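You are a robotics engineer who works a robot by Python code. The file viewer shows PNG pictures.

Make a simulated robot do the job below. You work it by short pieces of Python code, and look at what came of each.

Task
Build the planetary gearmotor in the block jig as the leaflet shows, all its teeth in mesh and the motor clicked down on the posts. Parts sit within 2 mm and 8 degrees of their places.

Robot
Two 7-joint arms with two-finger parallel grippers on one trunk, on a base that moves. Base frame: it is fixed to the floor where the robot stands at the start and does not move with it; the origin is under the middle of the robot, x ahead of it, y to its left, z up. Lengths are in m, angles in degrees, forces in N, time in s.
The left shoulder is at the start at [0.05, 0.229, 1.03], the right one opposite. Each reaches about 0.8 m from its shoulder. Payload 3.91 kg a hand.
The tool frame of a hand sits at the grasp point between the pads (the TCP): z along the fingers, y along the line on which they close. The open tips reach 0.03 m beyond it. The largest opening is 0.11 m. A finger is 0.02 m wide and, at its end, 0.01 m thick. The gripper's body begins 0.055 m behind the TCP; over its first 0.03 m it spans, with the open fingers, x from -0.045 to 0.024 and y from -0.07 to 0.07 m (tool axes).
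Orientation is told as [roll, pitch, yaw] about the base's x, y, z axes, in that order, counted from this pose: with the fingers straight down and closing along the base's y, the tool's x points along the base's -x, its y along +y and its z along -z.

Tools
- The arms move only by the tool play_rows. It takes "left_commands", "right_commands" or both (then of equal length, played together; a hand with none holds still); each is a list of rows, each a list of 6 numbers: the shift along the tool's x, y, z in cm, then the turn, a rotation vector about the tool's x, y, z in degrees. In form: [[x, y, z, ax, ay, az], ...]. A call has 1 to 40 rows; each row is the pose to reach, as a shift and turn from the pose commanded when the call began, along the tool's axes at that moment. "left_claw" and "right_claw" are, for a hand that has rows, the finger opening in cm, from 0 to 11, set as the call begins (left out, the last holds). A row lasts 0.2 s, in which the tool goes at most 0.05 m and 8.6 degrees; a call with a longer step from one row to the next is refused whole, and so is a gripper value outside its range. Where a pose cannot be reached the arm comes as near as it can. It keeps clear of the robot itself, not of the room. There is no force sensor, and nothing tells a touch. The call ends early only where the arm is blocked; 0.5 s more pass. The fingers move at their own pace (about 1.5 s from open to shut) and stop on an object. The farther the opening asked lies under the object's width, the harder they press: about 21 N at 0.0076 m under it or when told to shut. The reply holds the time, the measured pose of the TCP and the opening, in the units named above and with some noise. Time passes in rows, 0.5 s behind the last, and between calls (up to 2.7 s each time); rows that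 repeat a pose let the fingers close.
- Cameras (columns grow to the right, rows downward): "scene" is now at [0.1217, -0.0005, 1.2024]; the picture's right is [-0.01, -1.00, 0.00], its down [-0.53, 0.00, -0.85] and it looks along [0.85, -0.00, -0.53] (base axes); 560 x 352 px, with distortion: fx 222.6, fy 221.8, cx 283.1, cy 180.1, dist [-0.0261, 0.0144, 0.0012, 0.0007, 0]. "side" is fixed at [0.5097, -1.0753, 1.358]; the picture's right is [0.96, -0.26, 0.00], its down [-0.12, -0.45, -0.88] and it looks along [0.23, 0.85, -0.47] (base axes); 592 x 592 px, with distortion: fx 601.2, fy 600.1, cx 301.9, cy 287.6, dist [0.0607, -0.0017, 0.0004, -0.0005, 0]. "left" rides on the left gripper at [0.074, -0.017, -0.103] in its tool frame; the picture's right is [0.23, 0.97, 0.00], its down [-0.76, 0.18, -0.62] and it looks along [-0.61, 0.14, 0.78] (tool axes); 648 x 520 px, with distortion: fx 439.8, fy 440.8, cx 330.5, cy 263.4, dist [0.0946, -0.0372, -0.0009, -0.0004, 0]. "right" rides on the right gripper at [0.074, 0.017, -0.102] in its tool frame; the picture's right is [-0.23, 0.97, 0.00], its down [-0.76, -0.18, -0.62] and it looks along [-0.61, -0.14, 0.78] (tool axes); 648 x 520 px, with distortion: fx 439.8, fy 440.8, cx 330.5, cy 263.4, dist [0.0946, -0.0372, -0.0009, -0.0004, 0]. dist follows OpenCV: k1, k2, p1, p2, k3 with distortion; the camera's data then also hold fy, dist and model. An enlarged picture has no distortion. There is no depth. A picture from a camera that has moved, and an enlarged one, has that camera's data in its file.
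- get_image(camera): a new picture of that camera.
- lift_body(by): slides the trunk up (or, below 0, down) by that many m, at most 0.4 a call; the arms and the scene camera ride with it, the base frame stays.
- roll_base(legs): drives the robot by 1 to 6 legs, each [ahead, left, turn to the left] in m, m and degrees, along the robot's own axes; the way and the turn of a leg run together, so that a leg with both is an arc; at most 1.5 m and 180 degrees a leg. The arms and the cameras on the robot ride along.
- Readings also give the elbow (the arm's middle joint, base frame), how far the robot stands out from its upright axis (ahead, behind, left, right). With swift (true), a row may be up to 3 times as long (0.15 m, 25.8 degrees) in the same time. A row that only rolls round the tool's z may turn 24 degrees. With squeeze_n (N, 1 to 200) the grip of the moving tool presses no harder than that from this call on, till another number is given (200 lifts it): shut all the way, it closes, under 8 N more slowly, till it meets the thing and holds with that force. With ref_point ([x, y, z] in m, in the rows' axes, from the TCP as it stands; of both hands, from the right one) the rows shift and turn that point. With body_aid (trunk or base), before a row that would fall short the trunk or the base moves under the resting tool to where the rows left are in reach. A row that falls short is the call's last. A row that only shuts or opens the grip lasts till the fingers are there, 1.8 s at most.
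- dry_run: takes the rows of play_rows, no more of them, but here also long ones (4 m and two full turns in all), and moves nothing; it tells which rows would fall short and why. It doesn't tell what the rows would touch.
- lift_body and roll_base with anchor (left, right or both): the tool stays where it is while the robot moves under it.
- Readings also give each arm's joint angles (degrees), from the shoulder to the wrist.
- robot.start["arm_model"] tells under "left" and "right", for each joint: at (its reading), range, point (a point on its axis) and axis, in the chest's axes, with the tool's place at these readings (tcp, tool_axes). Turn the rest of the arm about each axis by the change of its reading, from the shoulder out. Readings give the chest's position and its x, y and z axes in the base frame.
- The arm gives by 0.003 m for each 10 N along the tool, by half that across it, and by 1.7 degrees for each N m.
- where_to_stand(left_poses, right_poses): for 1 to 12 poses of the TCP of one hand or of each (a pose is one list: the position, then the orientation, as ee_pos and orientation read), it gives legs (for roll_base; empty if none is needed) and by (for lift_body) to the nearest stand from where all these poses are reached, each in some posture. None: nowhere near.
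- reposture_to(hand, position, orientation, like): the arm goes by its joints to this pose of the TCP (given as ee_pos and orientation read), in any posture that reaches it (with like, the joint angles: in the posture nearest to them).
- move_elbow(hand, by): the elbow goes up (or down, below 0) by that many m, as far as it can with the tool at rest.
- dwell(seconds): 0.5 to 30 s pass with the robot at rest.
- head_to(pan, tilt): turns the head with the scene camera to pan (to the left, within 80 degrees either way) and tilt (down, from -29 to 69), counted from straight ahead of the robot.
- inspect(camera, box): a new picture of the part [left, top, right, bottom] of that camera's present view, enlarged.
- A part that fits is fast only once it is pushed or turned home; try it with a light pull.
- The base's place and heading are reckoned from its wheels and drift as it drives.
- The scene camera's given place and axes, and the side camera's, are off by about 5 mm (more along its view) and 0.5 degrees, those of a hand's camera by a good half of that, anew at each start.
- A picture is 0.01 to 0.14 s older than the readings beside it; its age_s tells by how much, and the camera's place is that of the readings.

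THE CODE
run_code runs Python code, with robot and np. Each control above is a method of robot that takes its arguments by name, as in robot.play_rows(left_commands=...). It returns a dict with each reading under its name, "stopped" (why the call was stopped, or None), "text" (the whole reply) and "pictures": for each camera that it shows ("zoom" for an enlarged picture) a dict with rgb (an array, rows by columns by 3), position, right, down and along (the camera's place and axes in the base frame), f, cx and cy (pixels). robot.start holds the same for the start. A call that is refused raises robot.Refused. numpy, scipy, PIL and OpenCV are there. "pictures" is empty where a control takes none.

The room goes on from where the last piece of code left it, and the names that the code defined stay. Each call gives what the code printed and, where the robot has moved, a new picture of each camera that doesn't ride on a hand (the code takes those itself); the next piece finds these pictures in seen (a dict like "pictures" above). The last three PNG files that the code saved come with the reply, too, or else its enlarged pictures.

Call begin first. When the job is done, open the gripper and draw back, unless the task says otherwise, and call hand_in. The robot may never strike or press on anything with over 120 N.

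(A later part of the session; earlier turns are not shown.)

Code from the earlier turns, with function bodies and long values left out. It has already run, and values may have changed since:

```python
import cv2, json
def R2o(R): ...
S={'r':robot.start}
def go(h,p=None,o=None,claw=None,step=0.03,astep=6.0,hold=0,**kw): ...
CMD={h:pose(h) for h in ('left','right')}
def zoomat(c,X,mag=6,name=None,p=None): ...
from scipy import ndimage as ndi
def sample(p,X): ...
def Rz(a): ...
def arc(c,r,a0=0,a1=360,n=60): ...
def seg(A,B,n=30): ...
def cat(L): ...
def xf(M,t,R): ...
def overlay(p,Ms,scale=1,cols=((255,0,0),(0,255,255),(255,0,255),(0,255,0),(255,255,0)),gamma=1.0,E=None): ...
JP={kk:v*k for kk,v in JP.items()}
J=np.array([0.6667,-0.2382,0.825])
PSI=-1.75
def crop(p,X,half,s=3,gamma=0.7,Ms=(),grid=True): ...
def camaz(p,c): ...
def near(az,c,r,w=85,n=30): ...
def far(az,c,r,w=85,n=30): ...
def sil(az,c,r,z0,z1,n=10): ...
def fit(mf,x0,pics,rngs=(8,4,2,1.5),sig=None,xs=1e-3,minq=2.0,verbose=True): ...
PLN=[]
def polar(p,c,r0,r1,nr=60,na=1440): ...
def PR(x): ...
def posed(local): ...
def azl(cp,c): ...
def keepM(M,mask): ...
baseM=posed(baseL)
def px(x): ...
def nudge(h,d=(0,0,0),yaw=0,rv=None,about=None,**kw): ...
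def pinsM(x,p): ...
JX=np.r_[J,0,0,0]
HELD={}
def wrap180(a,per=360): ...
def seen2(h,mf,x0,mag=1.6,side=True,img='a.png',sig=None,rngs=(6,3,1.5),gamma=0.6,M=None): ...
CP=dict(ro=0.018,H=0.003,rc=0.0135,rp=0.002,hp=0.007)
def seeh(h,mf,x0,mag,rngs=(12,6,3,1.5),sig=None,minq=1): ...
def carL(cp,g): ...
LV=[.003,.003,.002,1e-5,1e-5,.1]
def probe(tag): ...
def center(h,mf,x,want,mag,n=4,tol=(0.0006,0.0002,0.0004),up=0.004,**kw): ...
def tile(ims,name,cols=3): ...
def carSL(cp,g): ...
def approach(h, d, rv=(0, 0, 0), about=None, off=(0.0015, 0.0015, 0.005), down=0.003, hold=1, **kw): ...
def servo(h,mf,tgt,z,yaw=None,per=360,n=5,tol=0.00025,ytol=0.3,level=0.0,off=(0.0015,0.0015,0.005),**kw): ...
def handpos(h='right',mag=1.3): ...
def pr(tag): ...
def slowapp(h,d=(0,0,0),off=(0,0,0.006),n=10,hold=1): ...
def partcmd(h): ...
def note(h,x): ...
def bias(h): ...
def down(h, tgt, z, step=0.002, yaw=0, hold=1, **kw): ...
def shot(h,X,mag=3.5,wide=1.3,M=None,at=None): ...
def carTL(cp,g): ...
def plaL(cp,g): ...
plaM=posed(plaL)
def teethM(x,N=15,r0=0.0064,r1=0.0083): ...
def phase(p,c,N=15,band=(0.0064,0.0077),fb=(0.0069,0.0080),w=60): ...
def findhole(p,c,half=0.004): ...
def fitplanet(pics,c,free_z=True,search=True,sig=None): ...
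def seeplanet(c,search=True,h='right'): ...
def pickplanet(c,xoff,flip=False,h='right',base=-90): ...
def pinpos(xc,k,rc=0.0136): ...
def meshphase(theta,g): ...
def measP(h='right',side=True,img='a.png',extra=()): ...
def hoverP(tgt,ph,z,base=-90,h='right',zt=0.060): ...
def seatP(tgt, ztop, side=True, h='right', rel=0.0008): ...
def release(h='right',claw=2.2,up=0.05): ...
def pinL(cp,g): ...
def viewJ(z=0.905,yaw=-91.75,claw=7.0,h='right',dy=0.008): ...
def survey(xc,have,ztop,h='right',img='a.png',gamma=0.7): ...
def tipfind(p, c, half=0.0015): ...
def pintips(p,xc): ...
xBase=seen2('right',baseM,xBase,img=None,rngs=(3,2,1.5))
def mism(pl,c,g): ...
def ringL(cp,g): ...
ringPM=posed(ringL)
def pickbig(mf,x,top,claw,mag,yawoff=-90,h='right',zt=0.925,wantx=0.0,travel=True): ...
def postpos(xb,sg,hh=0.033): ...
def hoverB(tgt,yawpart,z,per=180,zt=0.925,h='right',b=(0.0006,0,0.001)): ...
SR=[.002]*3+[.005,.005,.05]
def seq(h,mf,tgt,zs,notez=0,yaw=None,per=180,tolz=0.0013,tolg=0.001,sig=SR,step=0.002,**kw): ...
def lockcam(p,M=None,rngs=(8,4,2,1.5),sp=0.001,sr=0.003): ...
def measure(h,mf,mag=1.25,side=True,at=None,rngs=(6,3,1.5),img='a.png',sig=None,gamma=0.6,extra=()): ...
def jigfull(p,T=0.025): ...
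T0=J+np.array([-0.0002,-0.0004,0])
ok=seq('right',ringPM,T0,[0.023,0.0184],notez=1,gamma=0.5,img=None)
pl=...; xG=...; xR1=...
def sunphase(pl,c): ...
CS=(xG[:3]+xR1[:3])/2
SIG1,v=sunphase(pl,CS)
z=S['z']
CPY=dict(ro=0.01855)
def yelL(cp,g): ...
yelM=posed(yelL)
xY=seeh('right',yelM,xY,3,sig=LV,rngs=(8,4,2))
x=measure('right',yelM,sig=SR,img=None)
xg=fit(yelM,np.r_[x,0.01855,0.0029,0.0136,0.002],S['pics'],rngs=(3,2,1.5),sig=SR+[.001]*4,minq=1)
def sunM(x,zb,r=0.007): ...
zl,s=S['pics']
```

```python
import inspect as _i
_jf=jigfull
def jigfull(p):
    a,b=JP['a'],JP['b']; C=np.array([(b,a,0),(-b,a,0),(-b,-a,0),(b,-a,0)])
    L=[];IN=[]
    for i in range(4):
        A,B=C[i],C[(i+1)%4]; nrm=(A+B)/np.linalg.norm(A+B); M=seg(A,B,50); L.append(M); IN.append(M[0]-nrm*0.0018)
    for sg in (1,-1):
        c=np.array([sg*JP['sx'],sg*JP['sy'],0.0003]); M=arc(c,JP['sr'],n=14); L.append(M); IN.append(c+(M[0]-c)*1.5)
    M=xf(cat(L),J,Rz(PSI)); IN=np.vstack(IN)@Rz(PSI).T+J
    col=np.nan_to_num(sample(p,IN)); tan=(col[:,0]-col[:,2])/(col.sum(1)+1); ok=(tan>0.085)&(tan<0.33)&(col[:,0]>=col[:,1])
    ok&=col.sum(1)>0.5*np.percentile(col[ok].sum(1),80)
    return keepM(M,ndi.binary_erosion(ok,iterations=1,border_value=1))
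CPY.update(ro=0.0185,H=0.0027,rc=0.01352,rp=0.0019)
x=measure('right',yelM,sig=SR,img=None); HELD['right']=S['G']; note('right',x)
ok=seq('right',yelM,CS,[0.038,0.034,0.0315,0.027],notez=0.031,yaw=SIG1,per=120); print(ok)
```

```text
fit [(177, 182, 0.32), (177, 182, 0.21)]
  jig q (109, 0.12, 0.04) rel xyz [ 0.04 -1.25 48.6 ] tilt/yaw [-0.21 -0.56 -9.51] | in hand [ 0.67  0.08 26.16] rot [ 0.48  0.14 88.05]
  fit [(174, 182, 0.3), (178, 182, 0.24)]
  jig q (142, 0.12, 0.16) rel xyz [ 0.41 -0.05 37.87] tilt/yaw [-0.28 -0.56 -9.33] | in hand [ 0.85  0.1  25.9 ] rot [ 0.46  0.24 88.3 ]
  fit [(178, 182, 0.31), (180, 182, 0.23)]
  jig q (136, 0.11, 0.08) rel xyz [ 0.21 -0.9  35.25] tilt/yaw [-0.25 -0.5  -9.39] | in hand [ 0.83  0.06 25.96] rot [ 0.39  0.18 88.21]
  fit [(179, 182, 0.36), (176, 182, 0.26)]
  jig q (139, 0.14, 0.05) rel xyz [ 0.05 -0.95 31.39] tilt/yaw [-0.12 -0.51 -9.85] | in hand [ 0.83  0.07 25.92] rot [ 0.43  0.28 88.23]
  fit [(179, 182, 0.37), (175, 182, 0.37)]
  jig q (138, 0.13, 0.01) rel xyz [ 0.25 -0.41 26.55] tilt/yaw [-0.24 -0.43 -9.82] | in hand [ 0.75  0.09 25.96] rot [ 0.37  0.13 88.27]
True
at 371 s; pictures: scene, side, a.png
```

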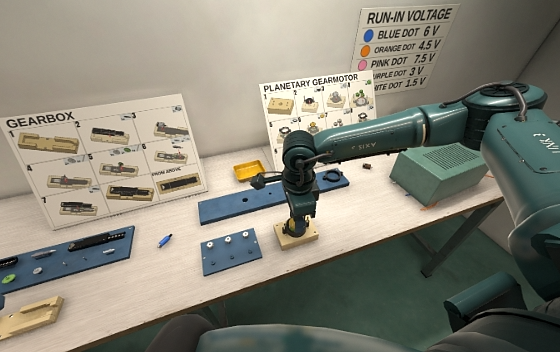

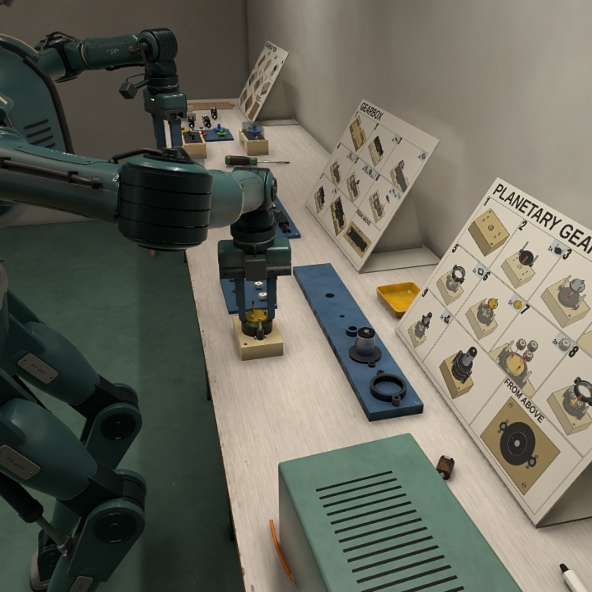

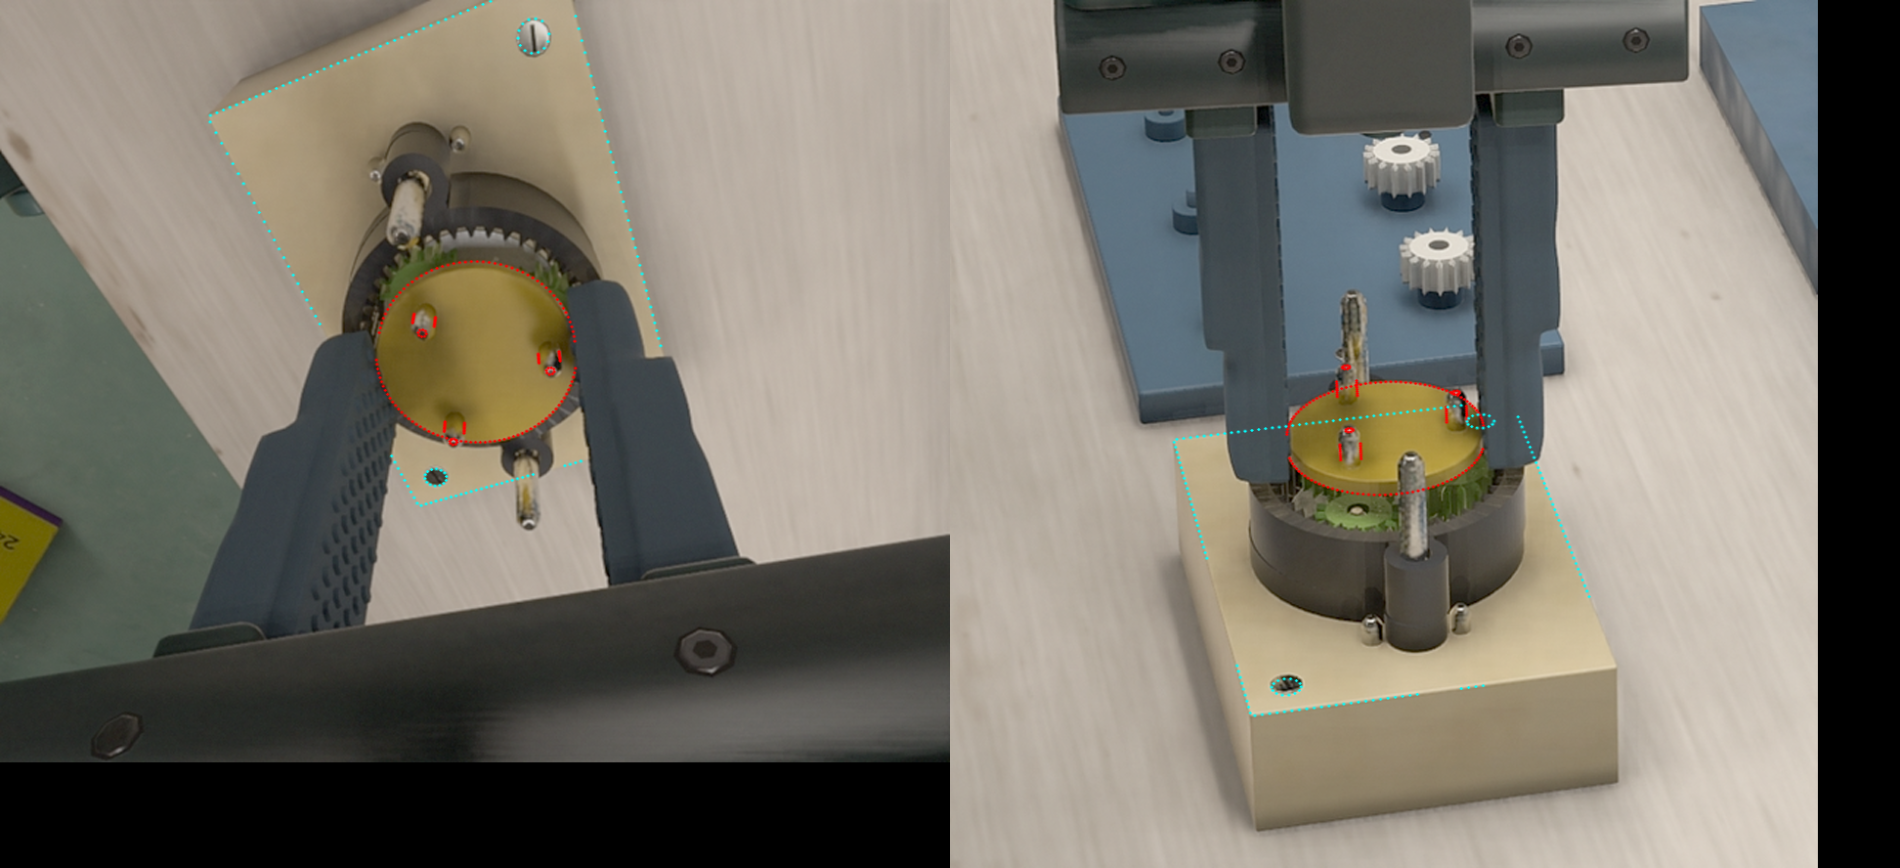

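```python
ok=seq('right',yelM,CS,[0.0230],notez=1,img=None); print(ok)
if ok:
    release(claw=4.5); viewJ(z=0.915)
    n=shot('right',J+[0,0,0.02],3.5); s=zoomat('side',J+[0,0,0.02],6)
    x0=S['x'].copy(); x0[2]=J[2]+0.0213; x0[3:5]=0
    xY=fit(yelM,x0,[n,s],rngs=(6,3,1.5),sig=[.001]*3+[.005,.005,.05],minq=1); print(px(xY-JX))
    P,xY2=pintips(n,xY)
    tile([overlay(n,[yelM(xY,n)],1.4),crop(s,xY[:3],0.035,3,0.6,[yelM(xY,s)])],'a.png')
```

```text
fit [(175, 182, 0.32), (179, 182, 0.36)]
  jig q (142, 0.12, 0.04) rel xyz [ 0.35 -0.54 23.37] tilt/yaw [-0.21 -0.15 -9.81] | in hand [ 0.72  0.09 25.95] rot [ 0.17  0.11 88.29]
True
  fit [(177, 182, 0.35), (178, 182, 0.6)]
xyz [ 0.26 -0.77 21.45] tilt/yaw [ -0.38   0.47 -10.14]
 tips [[13.62, -3.22], [-4.54, 11.72], [-9.17, -10.02]] radii [13.92 13.03 13.19] centre [-0.03 -0.51] yaw -11.62
at 376 s; pictures: scene, side, a.png
```

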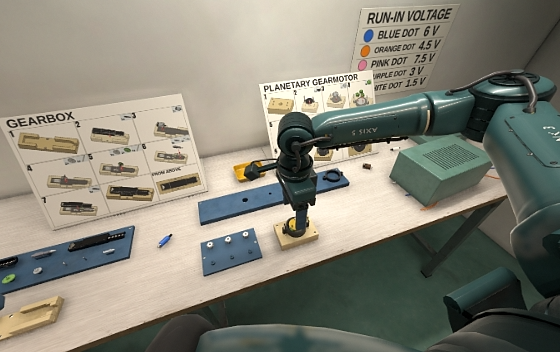

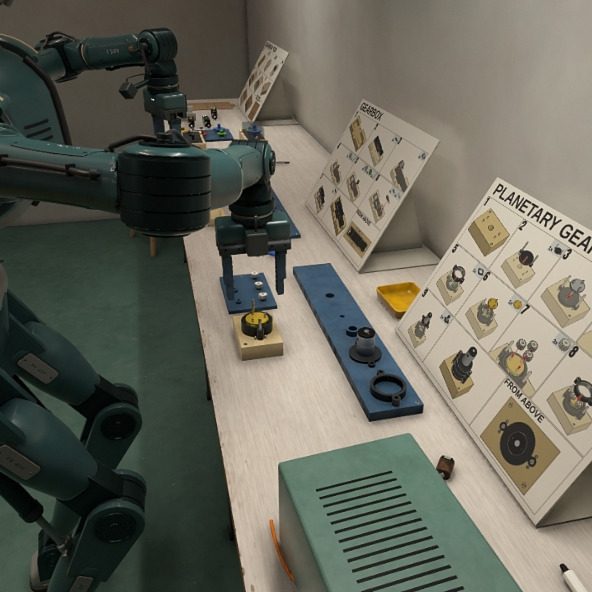

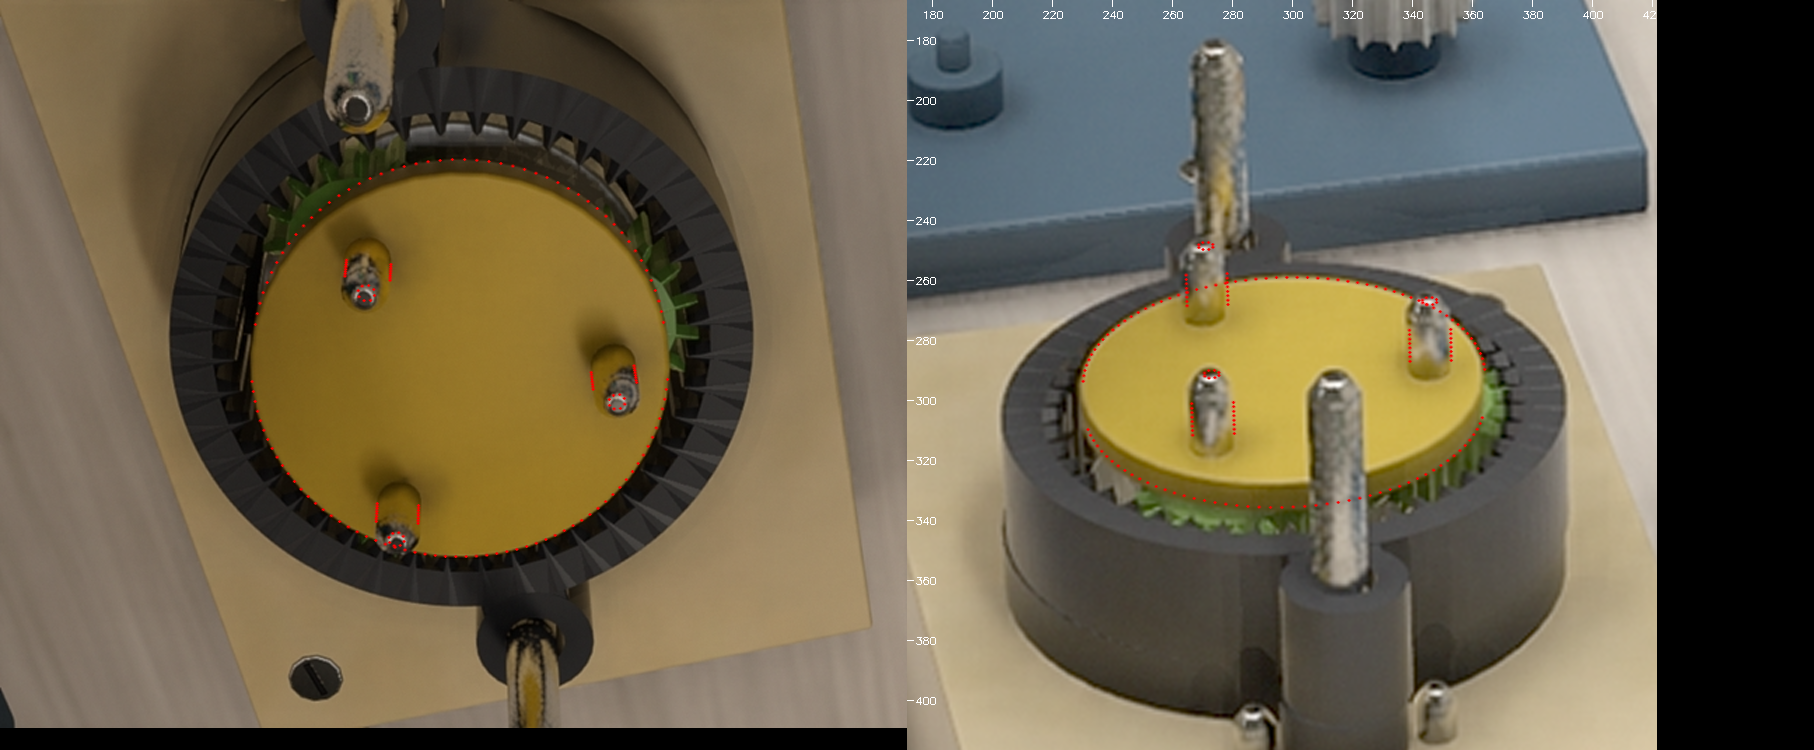

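```python
xY[3:5]=0; xY[2]=J[2]+0.02135; gy=np.degrees(xR1[5])
def pinpos(xc,k,rc=0.01355): return xc[:3]+Rz(np.degrees(xc[5])+120*k)@np.array([rc,0,0])
go('right',[PLN[3][0],PLN[3][1],0.92],[0,0,-90],claw=2.8,quiet=True)
x=pickplanet(PLN[3],-0.003); z=S['z']; xw=x.copy()
tile([overlay(z,[plaM(x,z),teethM(x)],1.3,gamma=0.9)],'b.png')
TB=pinpos(xY,1); PH=meshphase(np.degrees(xY[5]),gy); print((TB-J)*1000,PH)
hoverP(TB,PH,0.044,base=-100,zt=0.065); x=measP(extra=[arc(TB+[0,0,0.0075],0.001,n=12)]); note('right',x)
```

```text
xyz [ 703.96 -114.72  821.08] tilt/yaw [-0.   -0.   -5.75] ph [-5.8 -5.4  4.4] in hand [ 1.68 -0.61 43.79] rot [ 0.01 -0.13 84.24]
   xyz [ 702.34 -113.71  821.34] tilt/yaw [-0.   -0.   -5.75] ph [-5.8 -5.3  4.2] in hand [-2.6   0.11 33.53] rot [-0.04 -0.16 89.97]
   xyz [ 703.4  -114.22  820.62] tilt/yaw [-0.   -0.   -5.75] ph [-5.8 -5.2  4. ] in hand [-3.38  0.04 25.53] rot [-0.01 -0.06 89.86]
   xyz [ 703.2  -113.64  820.92] tilt/yaw [-0.   -0.   -5.75] ph [-5.8 -5.3  4.1] in hand [-3.3   0.11 24.39] rot [-0.03 -0.12 89.93]
right t=384.9 [ 0.703  -0.1096  0.8462] [0.1, 0.0, -95.7] w 0.0155 err mm [0.  0.6 2.4]
   xyz [ 703.11 -113.66  820.85] tilt/yaw [-0.   -0.   -5.75] ph [-5.8 -5.1  4.4] in hand [-3.42  0.13 24.36] rot [-0.02 -0.12 89.92]
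   xyz [ 704.42 -113.11  851.8 ] tilt/yaw [ 0.   -0.   -5.75] ph [-5.8  5.8  4.1] in hand [-3.44  0.12 24.42] rot [-0.03 -0.13 89.91]
right t=386.7 [ 0.705  -0.1091  0.8776] [0.1, 0.1, -95.7] w 0.0155 err mm [2.  1.1 1.8]
[-4.3467 11.9768 21.35  ] 13.49591544172209
  hand yaw -100.4
  q (168, 0.14, 0.21) xyz [-3.37 11.32 44.59] tilt/yaw [ -0.14  -0.13 -10.25] in hand [-3.63  0.03 24.66] rot [-0.03 -0.13 89.93]
at 390 s; pictures: scene, side, b.png, a.png
```

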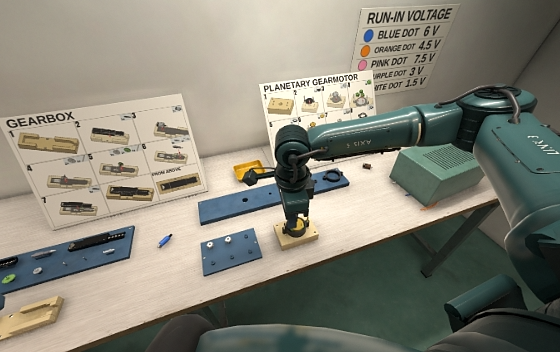

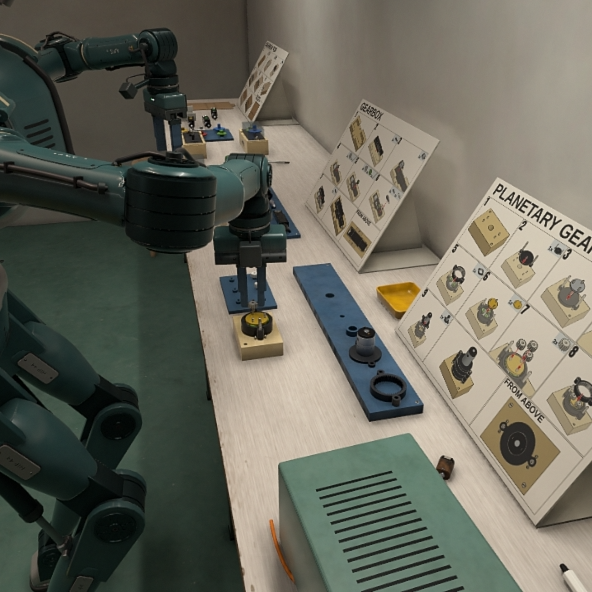

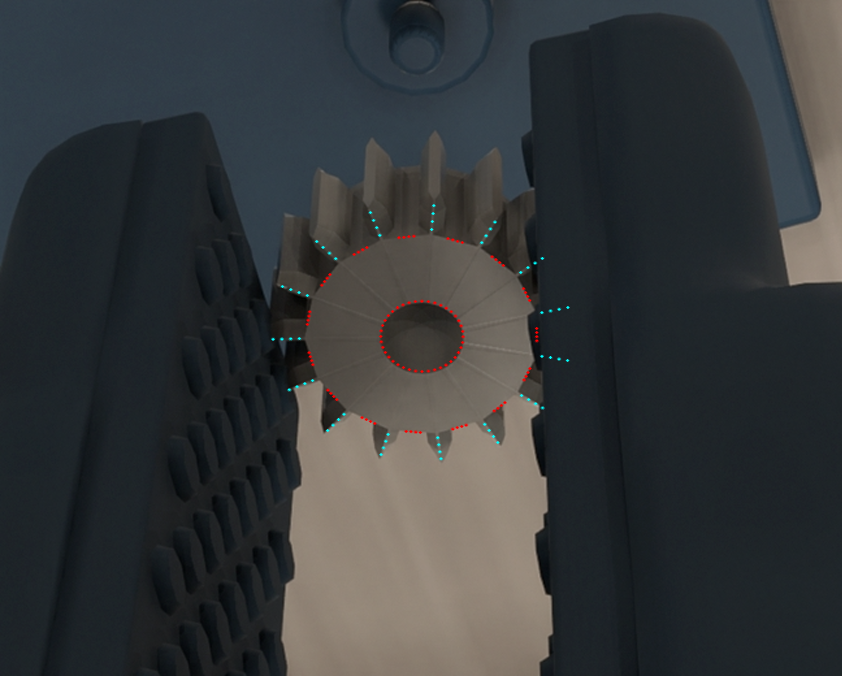

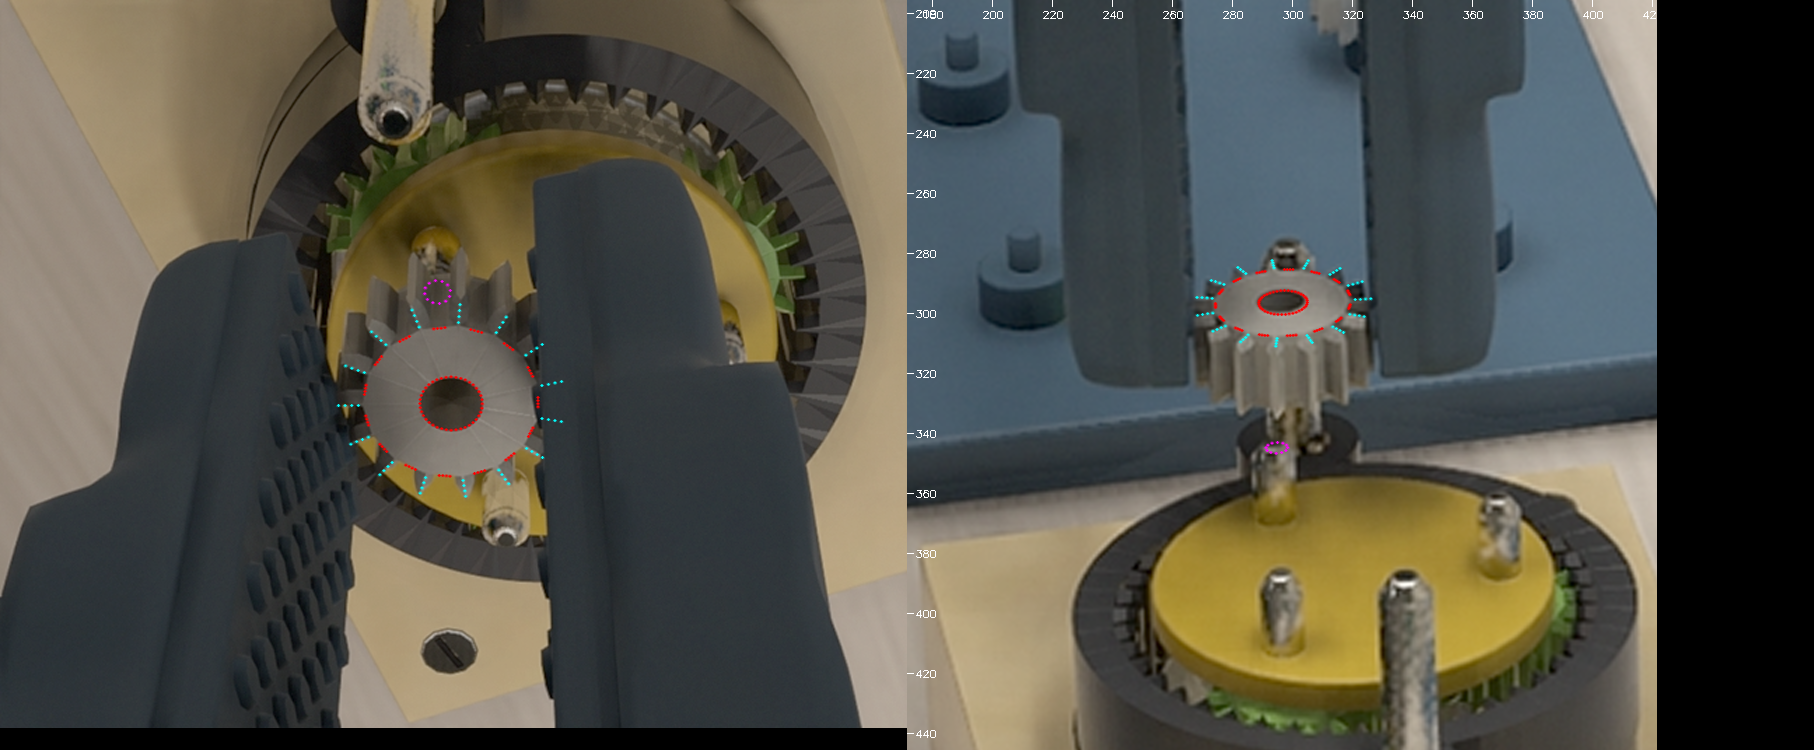

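```python
def seatP(tgt,ztop,side=True,h='right',rel=0.0010):
    for z in (ztop+0.0125,ztop+0.0098):
        down(h,tgt,z); x=measP(h,side,img=None); note(h,x)
    for z in (ztop+0.0045,ztop+rel):
        down(h,tgt,z,step=0.0015); x=measP(h,side)
        if x[2]-J[2]-z>0.0014 or np.linalg.norm(S['G'][0]-HELD[h][0])>0.0010: print('NOT AS EXPECTED'); return False
    return True
def surveyY(xc,have,ztop=0.0295,h='right',gamma=0.8):
    n=shot(h,np.r_[J[:2],J[2]+ztop-0.003],3.4); s=zoomat('side',np.r_[J[:2],J[2]+ztop],6); out={}; Ms=[]
    for k in have:
        c=pinpos(xc,k); c[2]=J[2]+ztop
        x=fitplanet([n,s],c,sig=[.001,.001,.001,.01,.01,1e-6]); out[k]=x; Ms+=[cat([plaM(x,n),teethM(x)])]; print(' planet',k,px(x-JX),np.round(S['ph'],1))
    Q=[]
    for k in range(3):
        if k in have: Q.append(out[k][:3].copy())
        else:
            c=pinpos(xc,k)
            pm=lambda x,p: cat([sil(camaz(p,x),x,0.0019,c[2]+0.0008,c[2]+0.005,12),arc([x[0],x[1],c[2]+0.0076],0.0007,n=10),near(camaz(p,x),[x[0],x[1],c[2]],0.0019,60,8)])
            q=fit(lambda x,p:pm(np.r_[x,c[2]],p),c[:2],[n,s],rngs=(5,3,1.5),sig=[.001,.001],minq=1,verbose=False); Q.append(np.r_[q,c[2]]); Ms.append(pm(Q[-1],n))
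    Q=np.array(Q); c=Q.mean(0); a=np.mean([wrap180(np.degrees(np.arctan2(*(Q[k]-c)[[1,0]]))-120*k-np.degrees(xc[5])) for k in range(3)])+np.degrees(xc[5])
    xn=np.r_[c[:2],xc[2],0,0,np.radians(a)]; print(' pins',np.round((Q-J)[:,:2]*1000,2).tolist(),'radii',np.linalg.norm((Q-c)[:,:2],axis=1)*1000,'carrier',px(xn-JX))
    tile([overlay(n,Ms,1.4,gamma=gamma),crop(s,np.r_[J[:2],J[2]+ztop],0.035,3,0.7,Ms)],'a.png'); S['pics']=[n,s]
    return xn,out,Q
ok=seatP(TB,0.0295); print(ok)
if ok:
    release(); viewJ(z=0.922); xY,pw,Q=surveyY(xY,[1])
```

```text
q (164, 0.13, 0.17) xyz [-5.23 12.64 41.76] tilt/yaw [ -0.54  -0.11 -10.25] in hand [-3.31  0.12 24.17] rot [-0.03 -0.13 89.96]
  q (163, 0.16, 0.1) xyz [-4.48 12.14 39.51] tilt/yaw [ -0.48  -0.02 -10.25] in hand [-3.41  0.09 24.33] rot [-0.03 -0.13 89.96]
  q (165, 0.15, 0.07) xyz [-4.95 12.21 34.18] tilt/yaw [ -0.44  -0.1  -10.25] in hand [-3.42  0.11 24.36] rot [-0.03 -0.13 89.95]
  q (169, 0.14, 0.22) xyz [-4.28 11.67 30.46] tilt/yaw [ -0.19  -0.12 -10.25] in hand [-3.57  0.06 24.59] rot [-0.03 -0.13 89.93]
True
 planet 1 xyz [-4.39 11.63 29.57] tilt/yaw [ -0.25   0.03 -10.25] [-10.2  -9.1   3.9]
 pins [[13.67, -3.72], [-4.39, 11.63], [-8.68, -11.35]] radii [13.7087 13.5734 13.5256] carrier xyz [ 0.2  -1.14 21.35] tilt/yaw [  0.     0.   -10.69]
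at 399 s; pictures: scene, side, a.png
```

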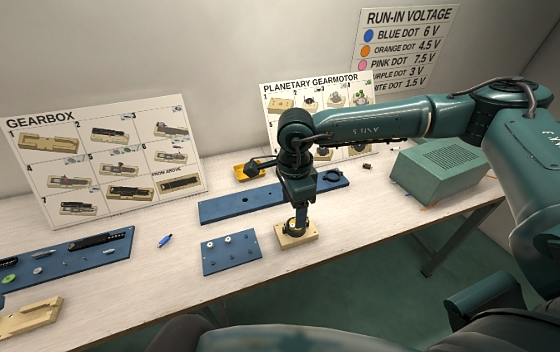

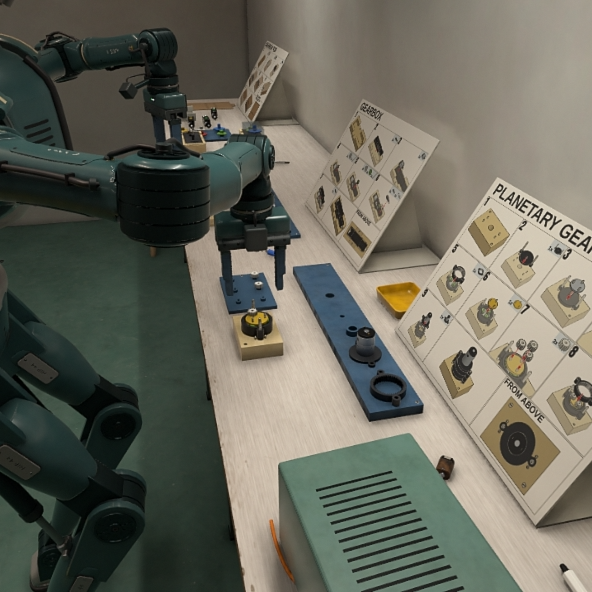

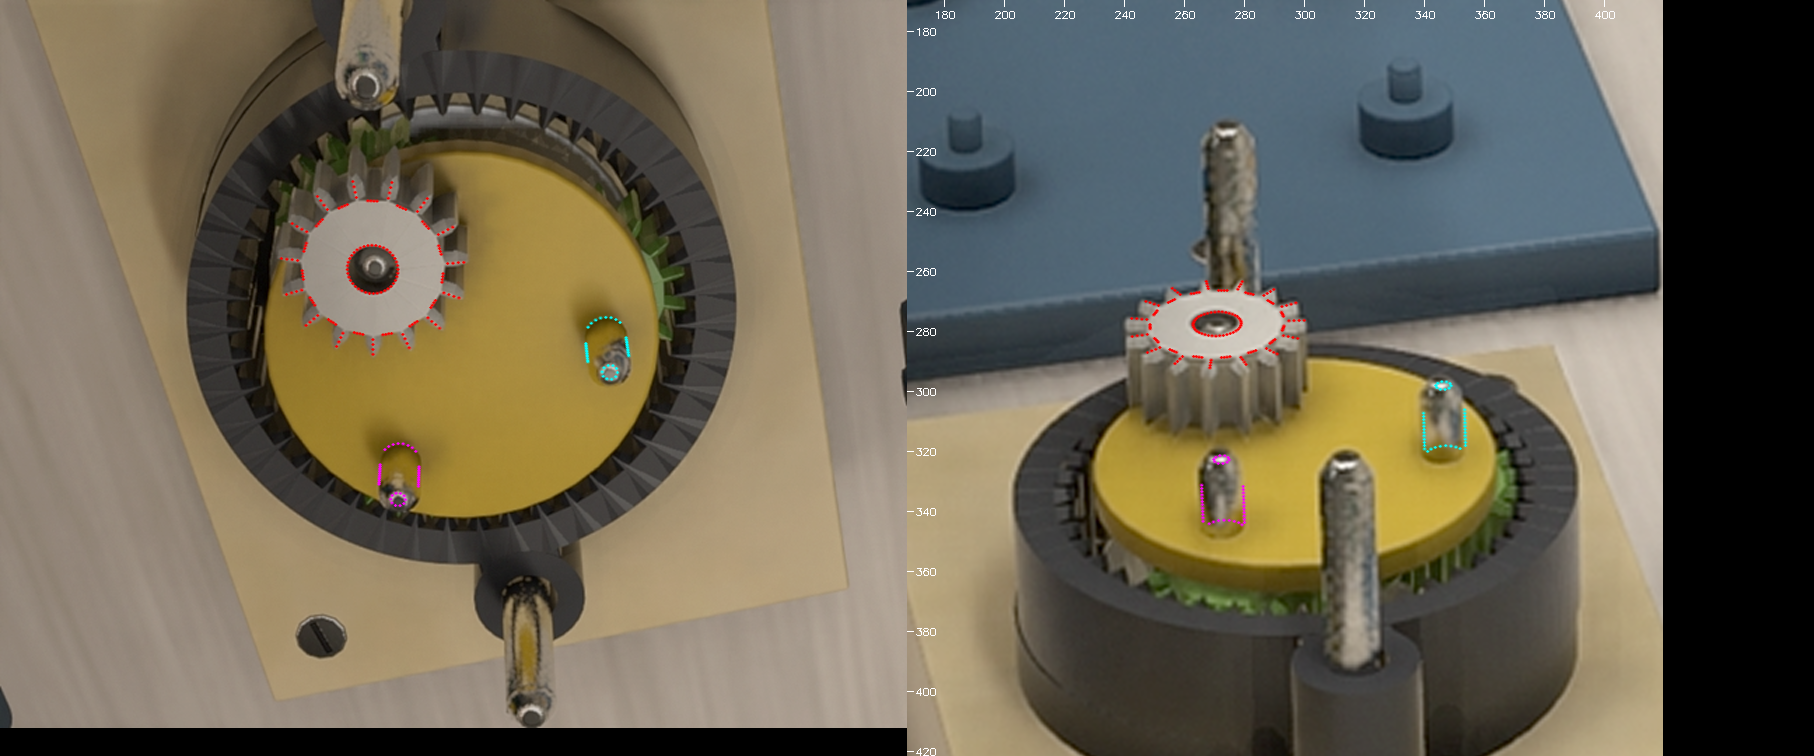

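```python
go('right',[PLN[4][0],PLN[4][1],0.922],[0,0,-90],claw=2.8,quiet=True)
x=pickplanet(PLN[4],0.003)
TC=Q[2].copy(); PH=meshphase(-10.4,gy); print((TC-J)*1000,PH)
hoverP(TC,PH,0.045,base=-100,zt=0.065); x=measP(img=None); note('right',x)
ok=seatP(TC,0.0295); print(ok)
if ok:
    release(); viewJ(z=0.922); xY,pw,Q=surveyY(xY,[1,2])
```

```text
xyz [703.79 -68.62 820.33] tilt/yaw [-0.   -0.    5.25] ph [5.2 5.7 4.3] in hand [ 0.74 -2.71 42.52] rot [-0.   -0.1  95.14]
   xyz [704.22 -69.52 820.9 ] tilt/yaw [-0.   -0.    5.25] ph [5.2 5.8 4.3] in hand [ 2.78  1.84 35.01] rot [ 0.   -0.11 89.97]
   xyz [703.88 -69.22 820.16] tilt/yaw [ 0.   -0.    5.25] ph [5.2 6.2 4.1] in hand [ 2.66  0.3  23.37] rot [-0.04 -0.12 89.97]
right t=406.9 [ 0.704  -0.0702  0.8463] [0.1, 0.1, -84.8] w 0.0157 err mm [0.5 1.8 1.8]
   xyz [704.15 -68.23 821.01] tilt/yaw [ 0.  -0.   5.5] ph [5.5 6.5 4.1] in hand [ 2.82  0.19 24.11] rot [-0.03 -0.13 90.28]
   xyz [704.55 -69.86 854.23] tilt/yaw [0.  0.  5.5] ph [ 5.5 11.8  4.2] in hand [ 2.73  0.17 24.26] rot [ 0.08 -0.12 90.23]
right t=408.8 [ 0.7053 -0.0722  0.8793] [-0.1, 0.1, -84.8] w 0.0157 err mm [ 1.8 -0.2  2.8]
[ -8.6768 -11.3479  21.35  ] 13.9703411111466
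  hand yaw -100.3
  q (97, 0.14, 0.06) xyz [ -9.87 -11.46  44.2 ] tilt/yaw [-0.1  -0.14 -9.75] in hand [ 2.55  0.08 24.52] rot [ 0.07 -0.12 90.24]
  q (90, 0.18, 0.06) xyz [ -7.5  -11.29  42.1 ] tilt/yaw [-0.09 -0.19 -9.5 ] in hand [ 2.52  0.07 24.67] rot [ 0.07 -0.12 90.44]
  q (100, 0.15, 0.34) xyz [ -8.59 -10.85  39.45] tilt/yaw [-0.03 -0.45 -9.5 ] in hand [ 2.55  0.1  24.63] rot [ 0.07 -0.12 90.44]
  q (102, 0.2, 0.09) xyz [ -8.41 -11.01  33.93] tilt/yaw [-0.05 -0.14 -9.5 ] in hand [ 2.55  0.07 24.61] rot [ 0.07 -0.12 90.39]
  q (105, 0.19, 0.11) xyz [ -8.58 -11.26  30.4 ] tilt/yaw [-0.11 -0.17 -9.5 ] in hand [ 2.55  0.08 24.61] rot [ 0.07 -0.12 90.37]
True
 planet 1 xyz [-4.39 11.63 29.54] tilt/yaw [ -0.16   0.03 -10.25] [-10.2  -9.1   3.9]
 planet 2 xyz [ -8.48 -11.49  29.58] tilt/yaw [ -0.07  -0.02 -10.  ] [-10.   -9.2   3.4]
 pins [[13.66, -3.66], [-4.39, 11.63], [-8.48, -11.49]] radii [13.624  13.6227 13.5268] carrier xyz [ 0.26 -1.18 21.35] tilt/yaw [  0.     0.   -10.28]
at 423 s; pictures: scene, side, a.png
```

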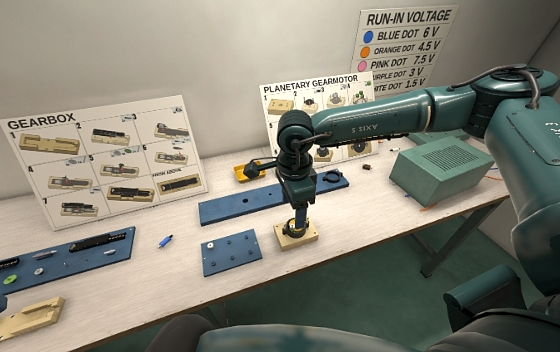

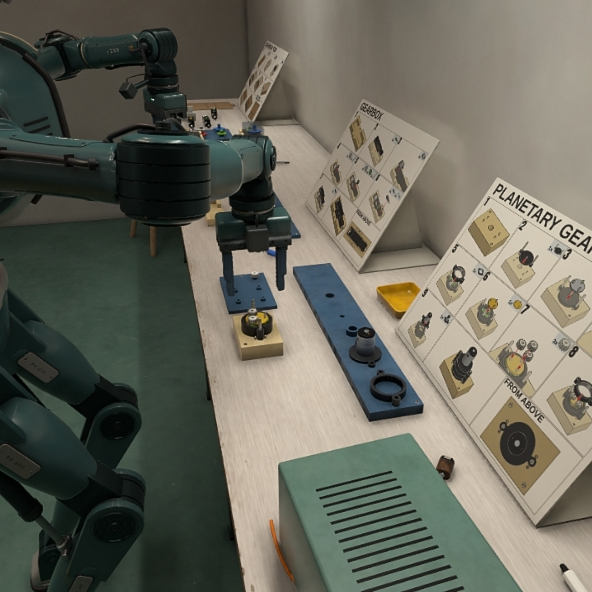

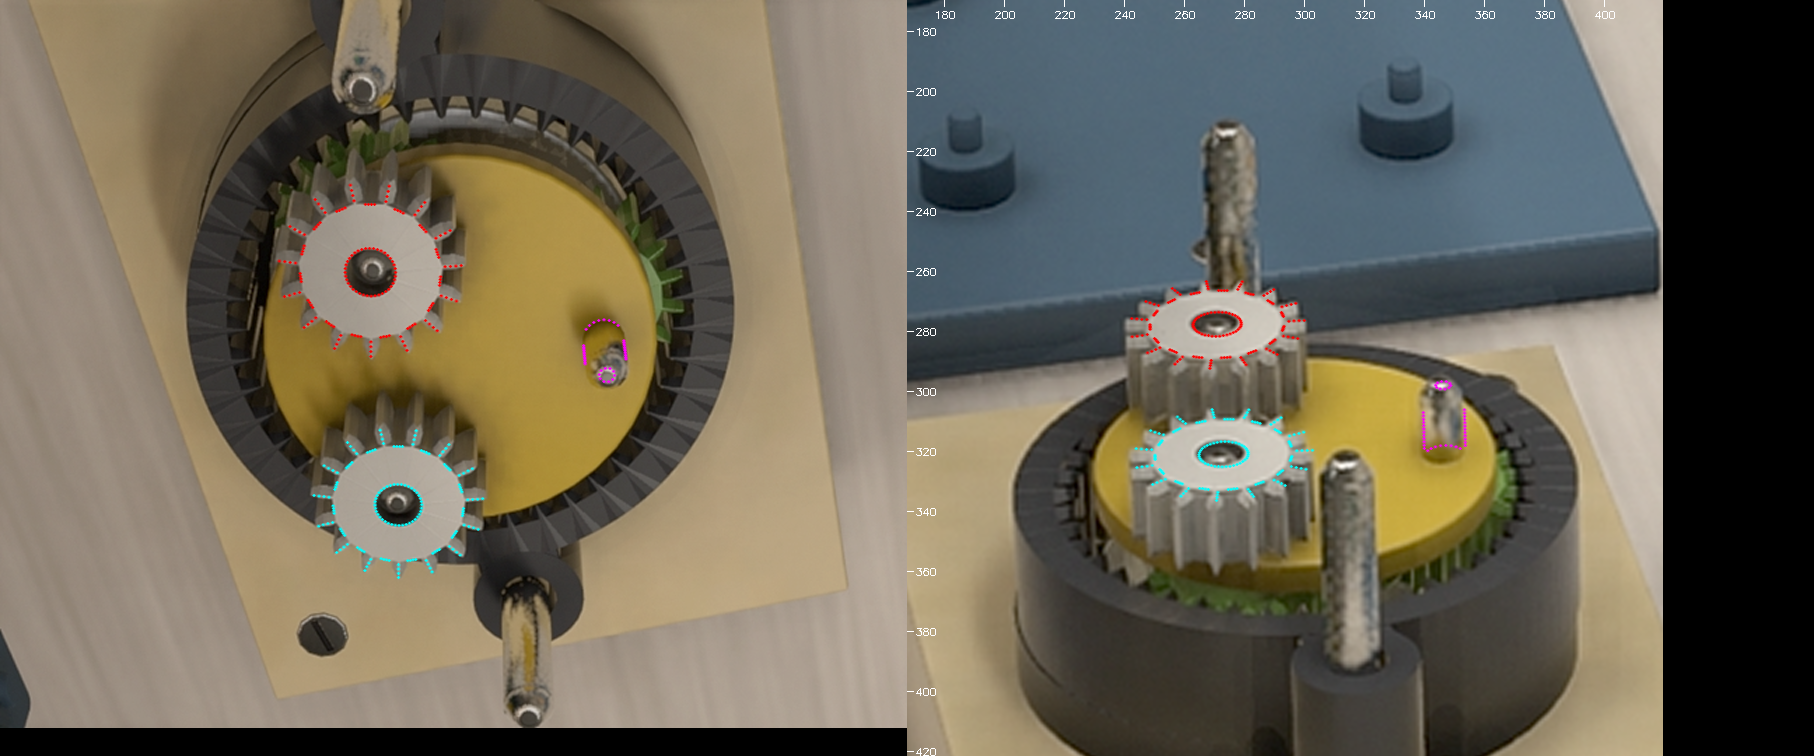

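```python
go('right',[PLN[5][0],PLN[5][1],0.922],[0,0,-90],claw=2.8,quiet=True)
x=pickplanet(PLN[5],0.003)
TA=Q[0].copy(); PH=meshphase(-10.3,gy); print((TA-J)*1000,PH)
hoverP(TA,PH,0.045,base=-10,zt=0.065); x=measP(side=False,img=None); note('right',x)
ok=seatP(TA,0.0295,side=False); print(ok)
if ok:
    release(); viewJ(z=0.922); xY,pw,Q=surveyY(xY,[0,1,2])
    xR1=seen2('right',ringPM,xR1,img=None,rngs=(4,2,1.5)); print('mismatch',mism(pw,xR1,np.degrees(xR1[5])))
```

```text
xyz [706.25 -23.87 820.6 ] tilt/yaw [ 0.   -0.   -7.75] ph [-7.8 -7.5  4.3] in hand [ 0.31 -1.69 44.45] rot [ 0.11  0.06 82.29]
   xyz [705.72 -24.11 820.31] tilt/yaw [ 0.    0.   -7.75] ph [-7.8 -7.2  4.2] in hand [ 4.01  0.65 33.9 ] rot [ 0.23  0.17 78.11]
   xyz [705.34 -24.11 820.09] tilt/yaw [ 0.    0.   -7.75] ph [-7.8 -7.   4. ] in hand [ 2.37  0.49 23.  ] rot [ 0.26  0.22 78.06]
   xyz [705.62 -23.87 820.89] tilt/yaw [-0.    0.   -7.75] ph [-7.8 -7.   4. ] in hand [ 2.69 -0.4  23.06] rot [ 0.24  0.2  78.04]
right t=431.1 [ 0.7054 -0.0271  0.845 ] [-0.3, -0.3, -85.9] w 0.0158 err mm [-0.1 -0.6  0.7]
   xyz [706.1  -23.86 820.88] tilt/yaw [-0.   -0.   -7.75] ph [-7.8 -7.2  4.1] in hand [ 2.75  0.29 22.98] rot [ 0.27  0.21 78.04]
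   xyz [703.7  -23.72 853.29] tilt/yaw [ 0.    0.   -7.75] ph [-7.8 -0.7  4.1] in hand [ 2.71  0.28 23.07] rot [ 0.2   0.15 77.98]
right t=432.9 [ 0.7037 -0.0261  0.8764] [-0.2, -0.2, -85.8] w 0.0158 err mm [-1.8  0.4  0.1]
[13.6591 -3.6617 21.35  ] 13.790341111146617
  hand yaw -16.2
  q (141, 0.18, 0.11) xyz [13.82 -4.24 44.89] tilt/yaw [-0.14  0.21 62.25] in hand [ 2.69  0.26 23.07] rot [ 0.2   0.15 78.15]
  q (143, 0.18, 0.12) xyz [13.21 -2.84 41.6 ] tilt/yaw [-0.13  0.21 62.25] in hand [ 2.7   0.26 23.07] rot [ 0.2   0.15 78.19]
  q (139, 0.18, 0.11) xyz [14.02 -3.37 38.98] tilt/yaw [-0.09  0.22 62.  ] in hand [ 2.69  0.26 23.07] rot [ 0.2   0.15 77.94]
  q (135, 0.15, 0.12) xyz [13.61 -4.26 34.93] tilt/yaw [-0.08  0.21 62.  ] in hand [ 2.7   0.27 23.07] rot [ 0.2   0.15 77.93]
  q (130, 0.13, 0.27) xyz [13.7  -4.48 30.1 ] tilt/yaw [-0.07  0.41 62.  ] in hand [ 2.69  0.26 23.07] rot [ 0.2   0.15 78.02]
True
 planet 0 xyz [13.84 -4.6  29.57] tilt/yaw [ -0.43  -0.07 -10.  ] [-10.   -9.7   3.7]
 planet 1 xyz [-3.37 11.48 29.56] tilt/yaw [-0.14  0.05 11.25] [11.2 11.9  3.9]
 planet 2 xyz [ -8.67 -11.35  29.61] tilt/yaw [-0.04 -0.03 11.5 ] [ 11.5 -11.8   3.6]
 pins [[13.84, -4.6], [-3.37, 11.48], [-8.67, -11.35]] radii [13.6015 13.5645 13.5342] carrier xyz [ 0.6  -1.49 21.35] tilt/yaw [  0.     0.   -13.15]
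  fit [(226, 232, 0.29), (200, 232, 0.41)]
  jig q (209, 0.11, 0.39) rel xyz [ 0.22 -0.58 18.39] tilt/yaw [-0.13 -0.1  -1.87] []
mismatch [np.float64(-10.3), np.float64(-7.7), np.float64(-0.4)]
at 449 s; pictures: scene, side, a.png
```

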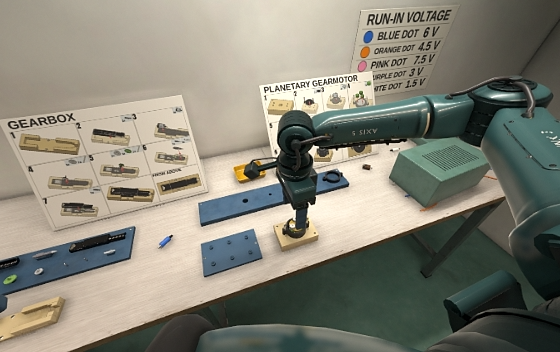

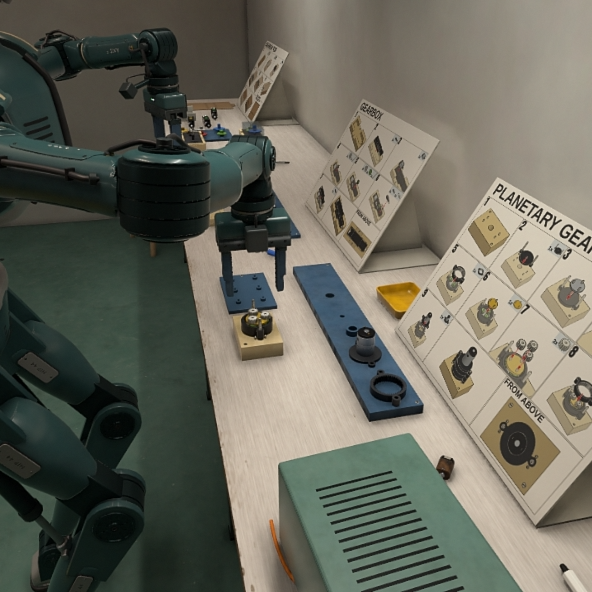

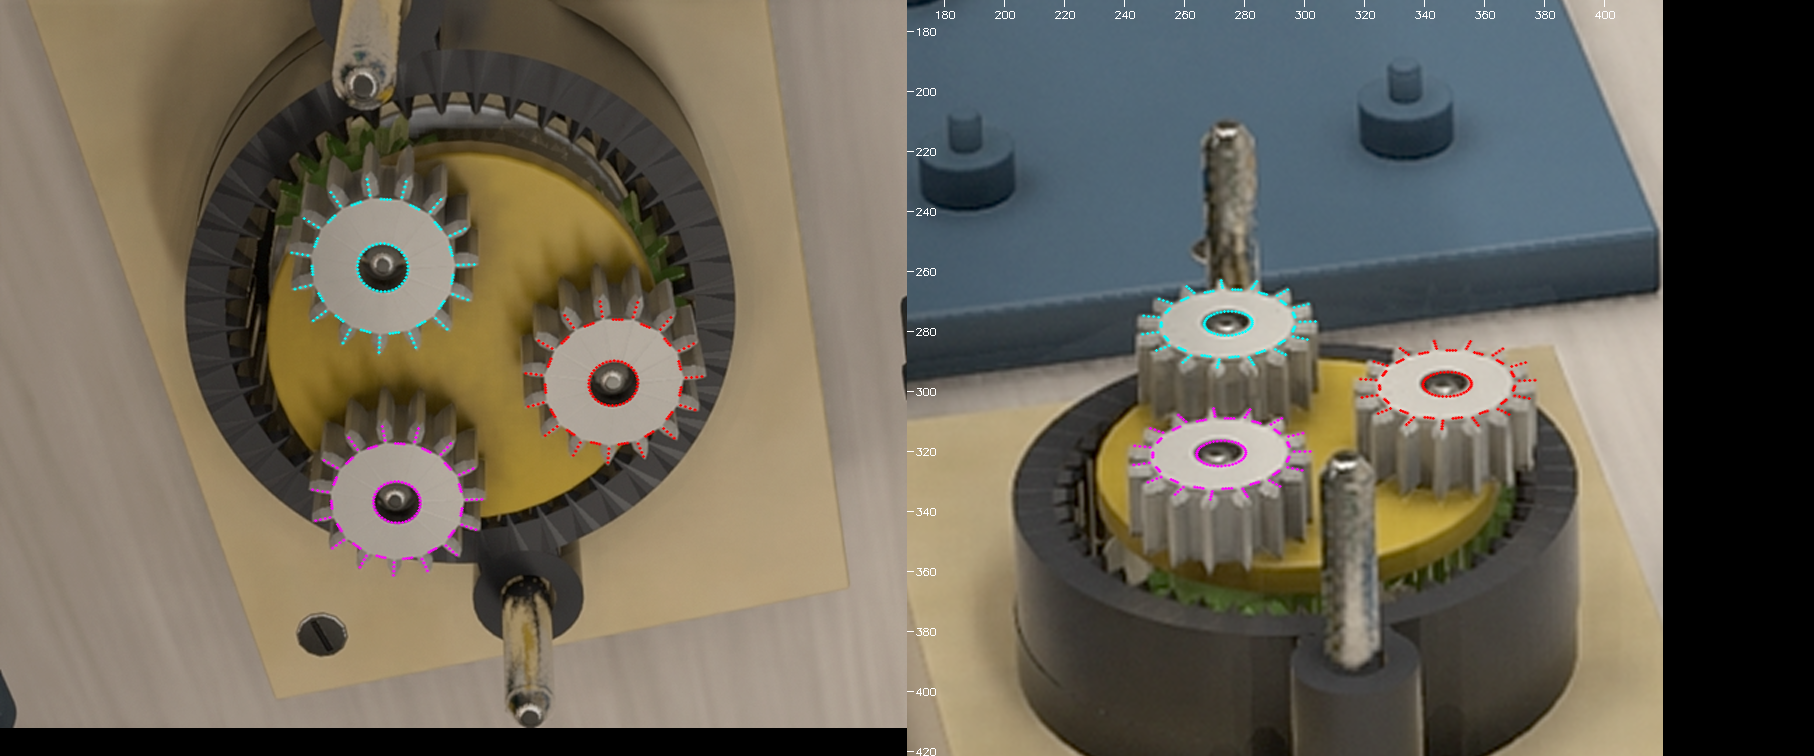

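```python
def postsM(x,p):
    L=[]
    for sg in (1,-1):
        c=np.r_[x[:2],0]+Rz(np.degrees(x[2]))@[0,sg*0.03115,0]
        L+=[sil(camaz(p,c),c,0.00245,J[2]+x[3],J[2]+0.035,20)]
    return cat(L)
def posts(z0=0.020,h='right'):
    n=shot(h,J+[0,0,0.028],2.2); s=zoomat('side',J+[0,0,0.028],6)
    mf=lambda x,p: postsM(np.r_[x,z0],p)
    x=fit(mf,[xR1[0],xR1[1],xR1[5]],[n,s],rngs=(4,2,1.5),sig=[.001,.001,.02],minq=1)
    T=[tipfind(n,np.r_[x[:2],J[2]+0.0392]+Rz(np.degrees(x[2]))@[0,sg*0.03115,0]) for sg in (1,-1)]
    print('posts',(x[:2]-J[:2])*1000,np.degrees(x[2]),'tips',np.round((np.array(T)-J)*1000,2).tolist(),'mid',(np.mean(T,0)-J)*1000); return x,n,s,T
xP,n,s,T=posts()
xb=fit(baseM,np.r_[xR1[:2],xBase[2:]],[n,s],rngs=(3,2,1.5),sig=[.001,.001,1e-5,1e-5,1e-5,.02],minq=1); print(px(xb-JX))
n2=S['pics'][0]
n2=shot('right',J+[0,0,0.022],3.4)
Pr=polar(n2,xR1[:3],0.019,0.027,160,1440); Pr=(255*(Pr/255)**0.5).astype('u1')[:,:900]
for r in (20,21,22,23,26): 
    y=int((r-19)/8*159); cv2.line(Pr,(0,y),(25,y),(255,0,0),1); cv2.putText(Pr,str(r),(28,y+4),0,0.4,(255,255,0),1)
Pp=polar(n2,pw[2][:3]-[0,0,0.0004],0.005,0.0095,90,900); Pp=(255*(Pp/255)**0.7).astype('u1')
for r in (6,7,8,9):
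    y=int((r-5)/4.5*89); cv2.line(Pp,(0,y),(900,y),(255,0,0),1); cv2.putText(Pp,str(r),(28,y+4),0,0.4,(255,255,0),1)
tile([cv2.resize(Pr,None,fx=2,fy=2),cv2.resize(Pp,None,fx=2,fy=2)],'a.png',1)
```

```text
fit [(77, 80, 0.45), (80, 80, 0.59)]
posts [ 0.0397 -0.3722] -1.7364651023352002 tips [[0.88, 30.42, 39.2], [-1.65, -30.08, 39.2]] mid [-0.3833  0.1716 39.2   ]
  fit [(196, 256, 0.55), (221, 256, 0.76)]
xyz [ 0.08 -0.3   6.28] tilt/yaw [ -0.08   0.09 178.24]
at 449 s; pictures: a.png
```

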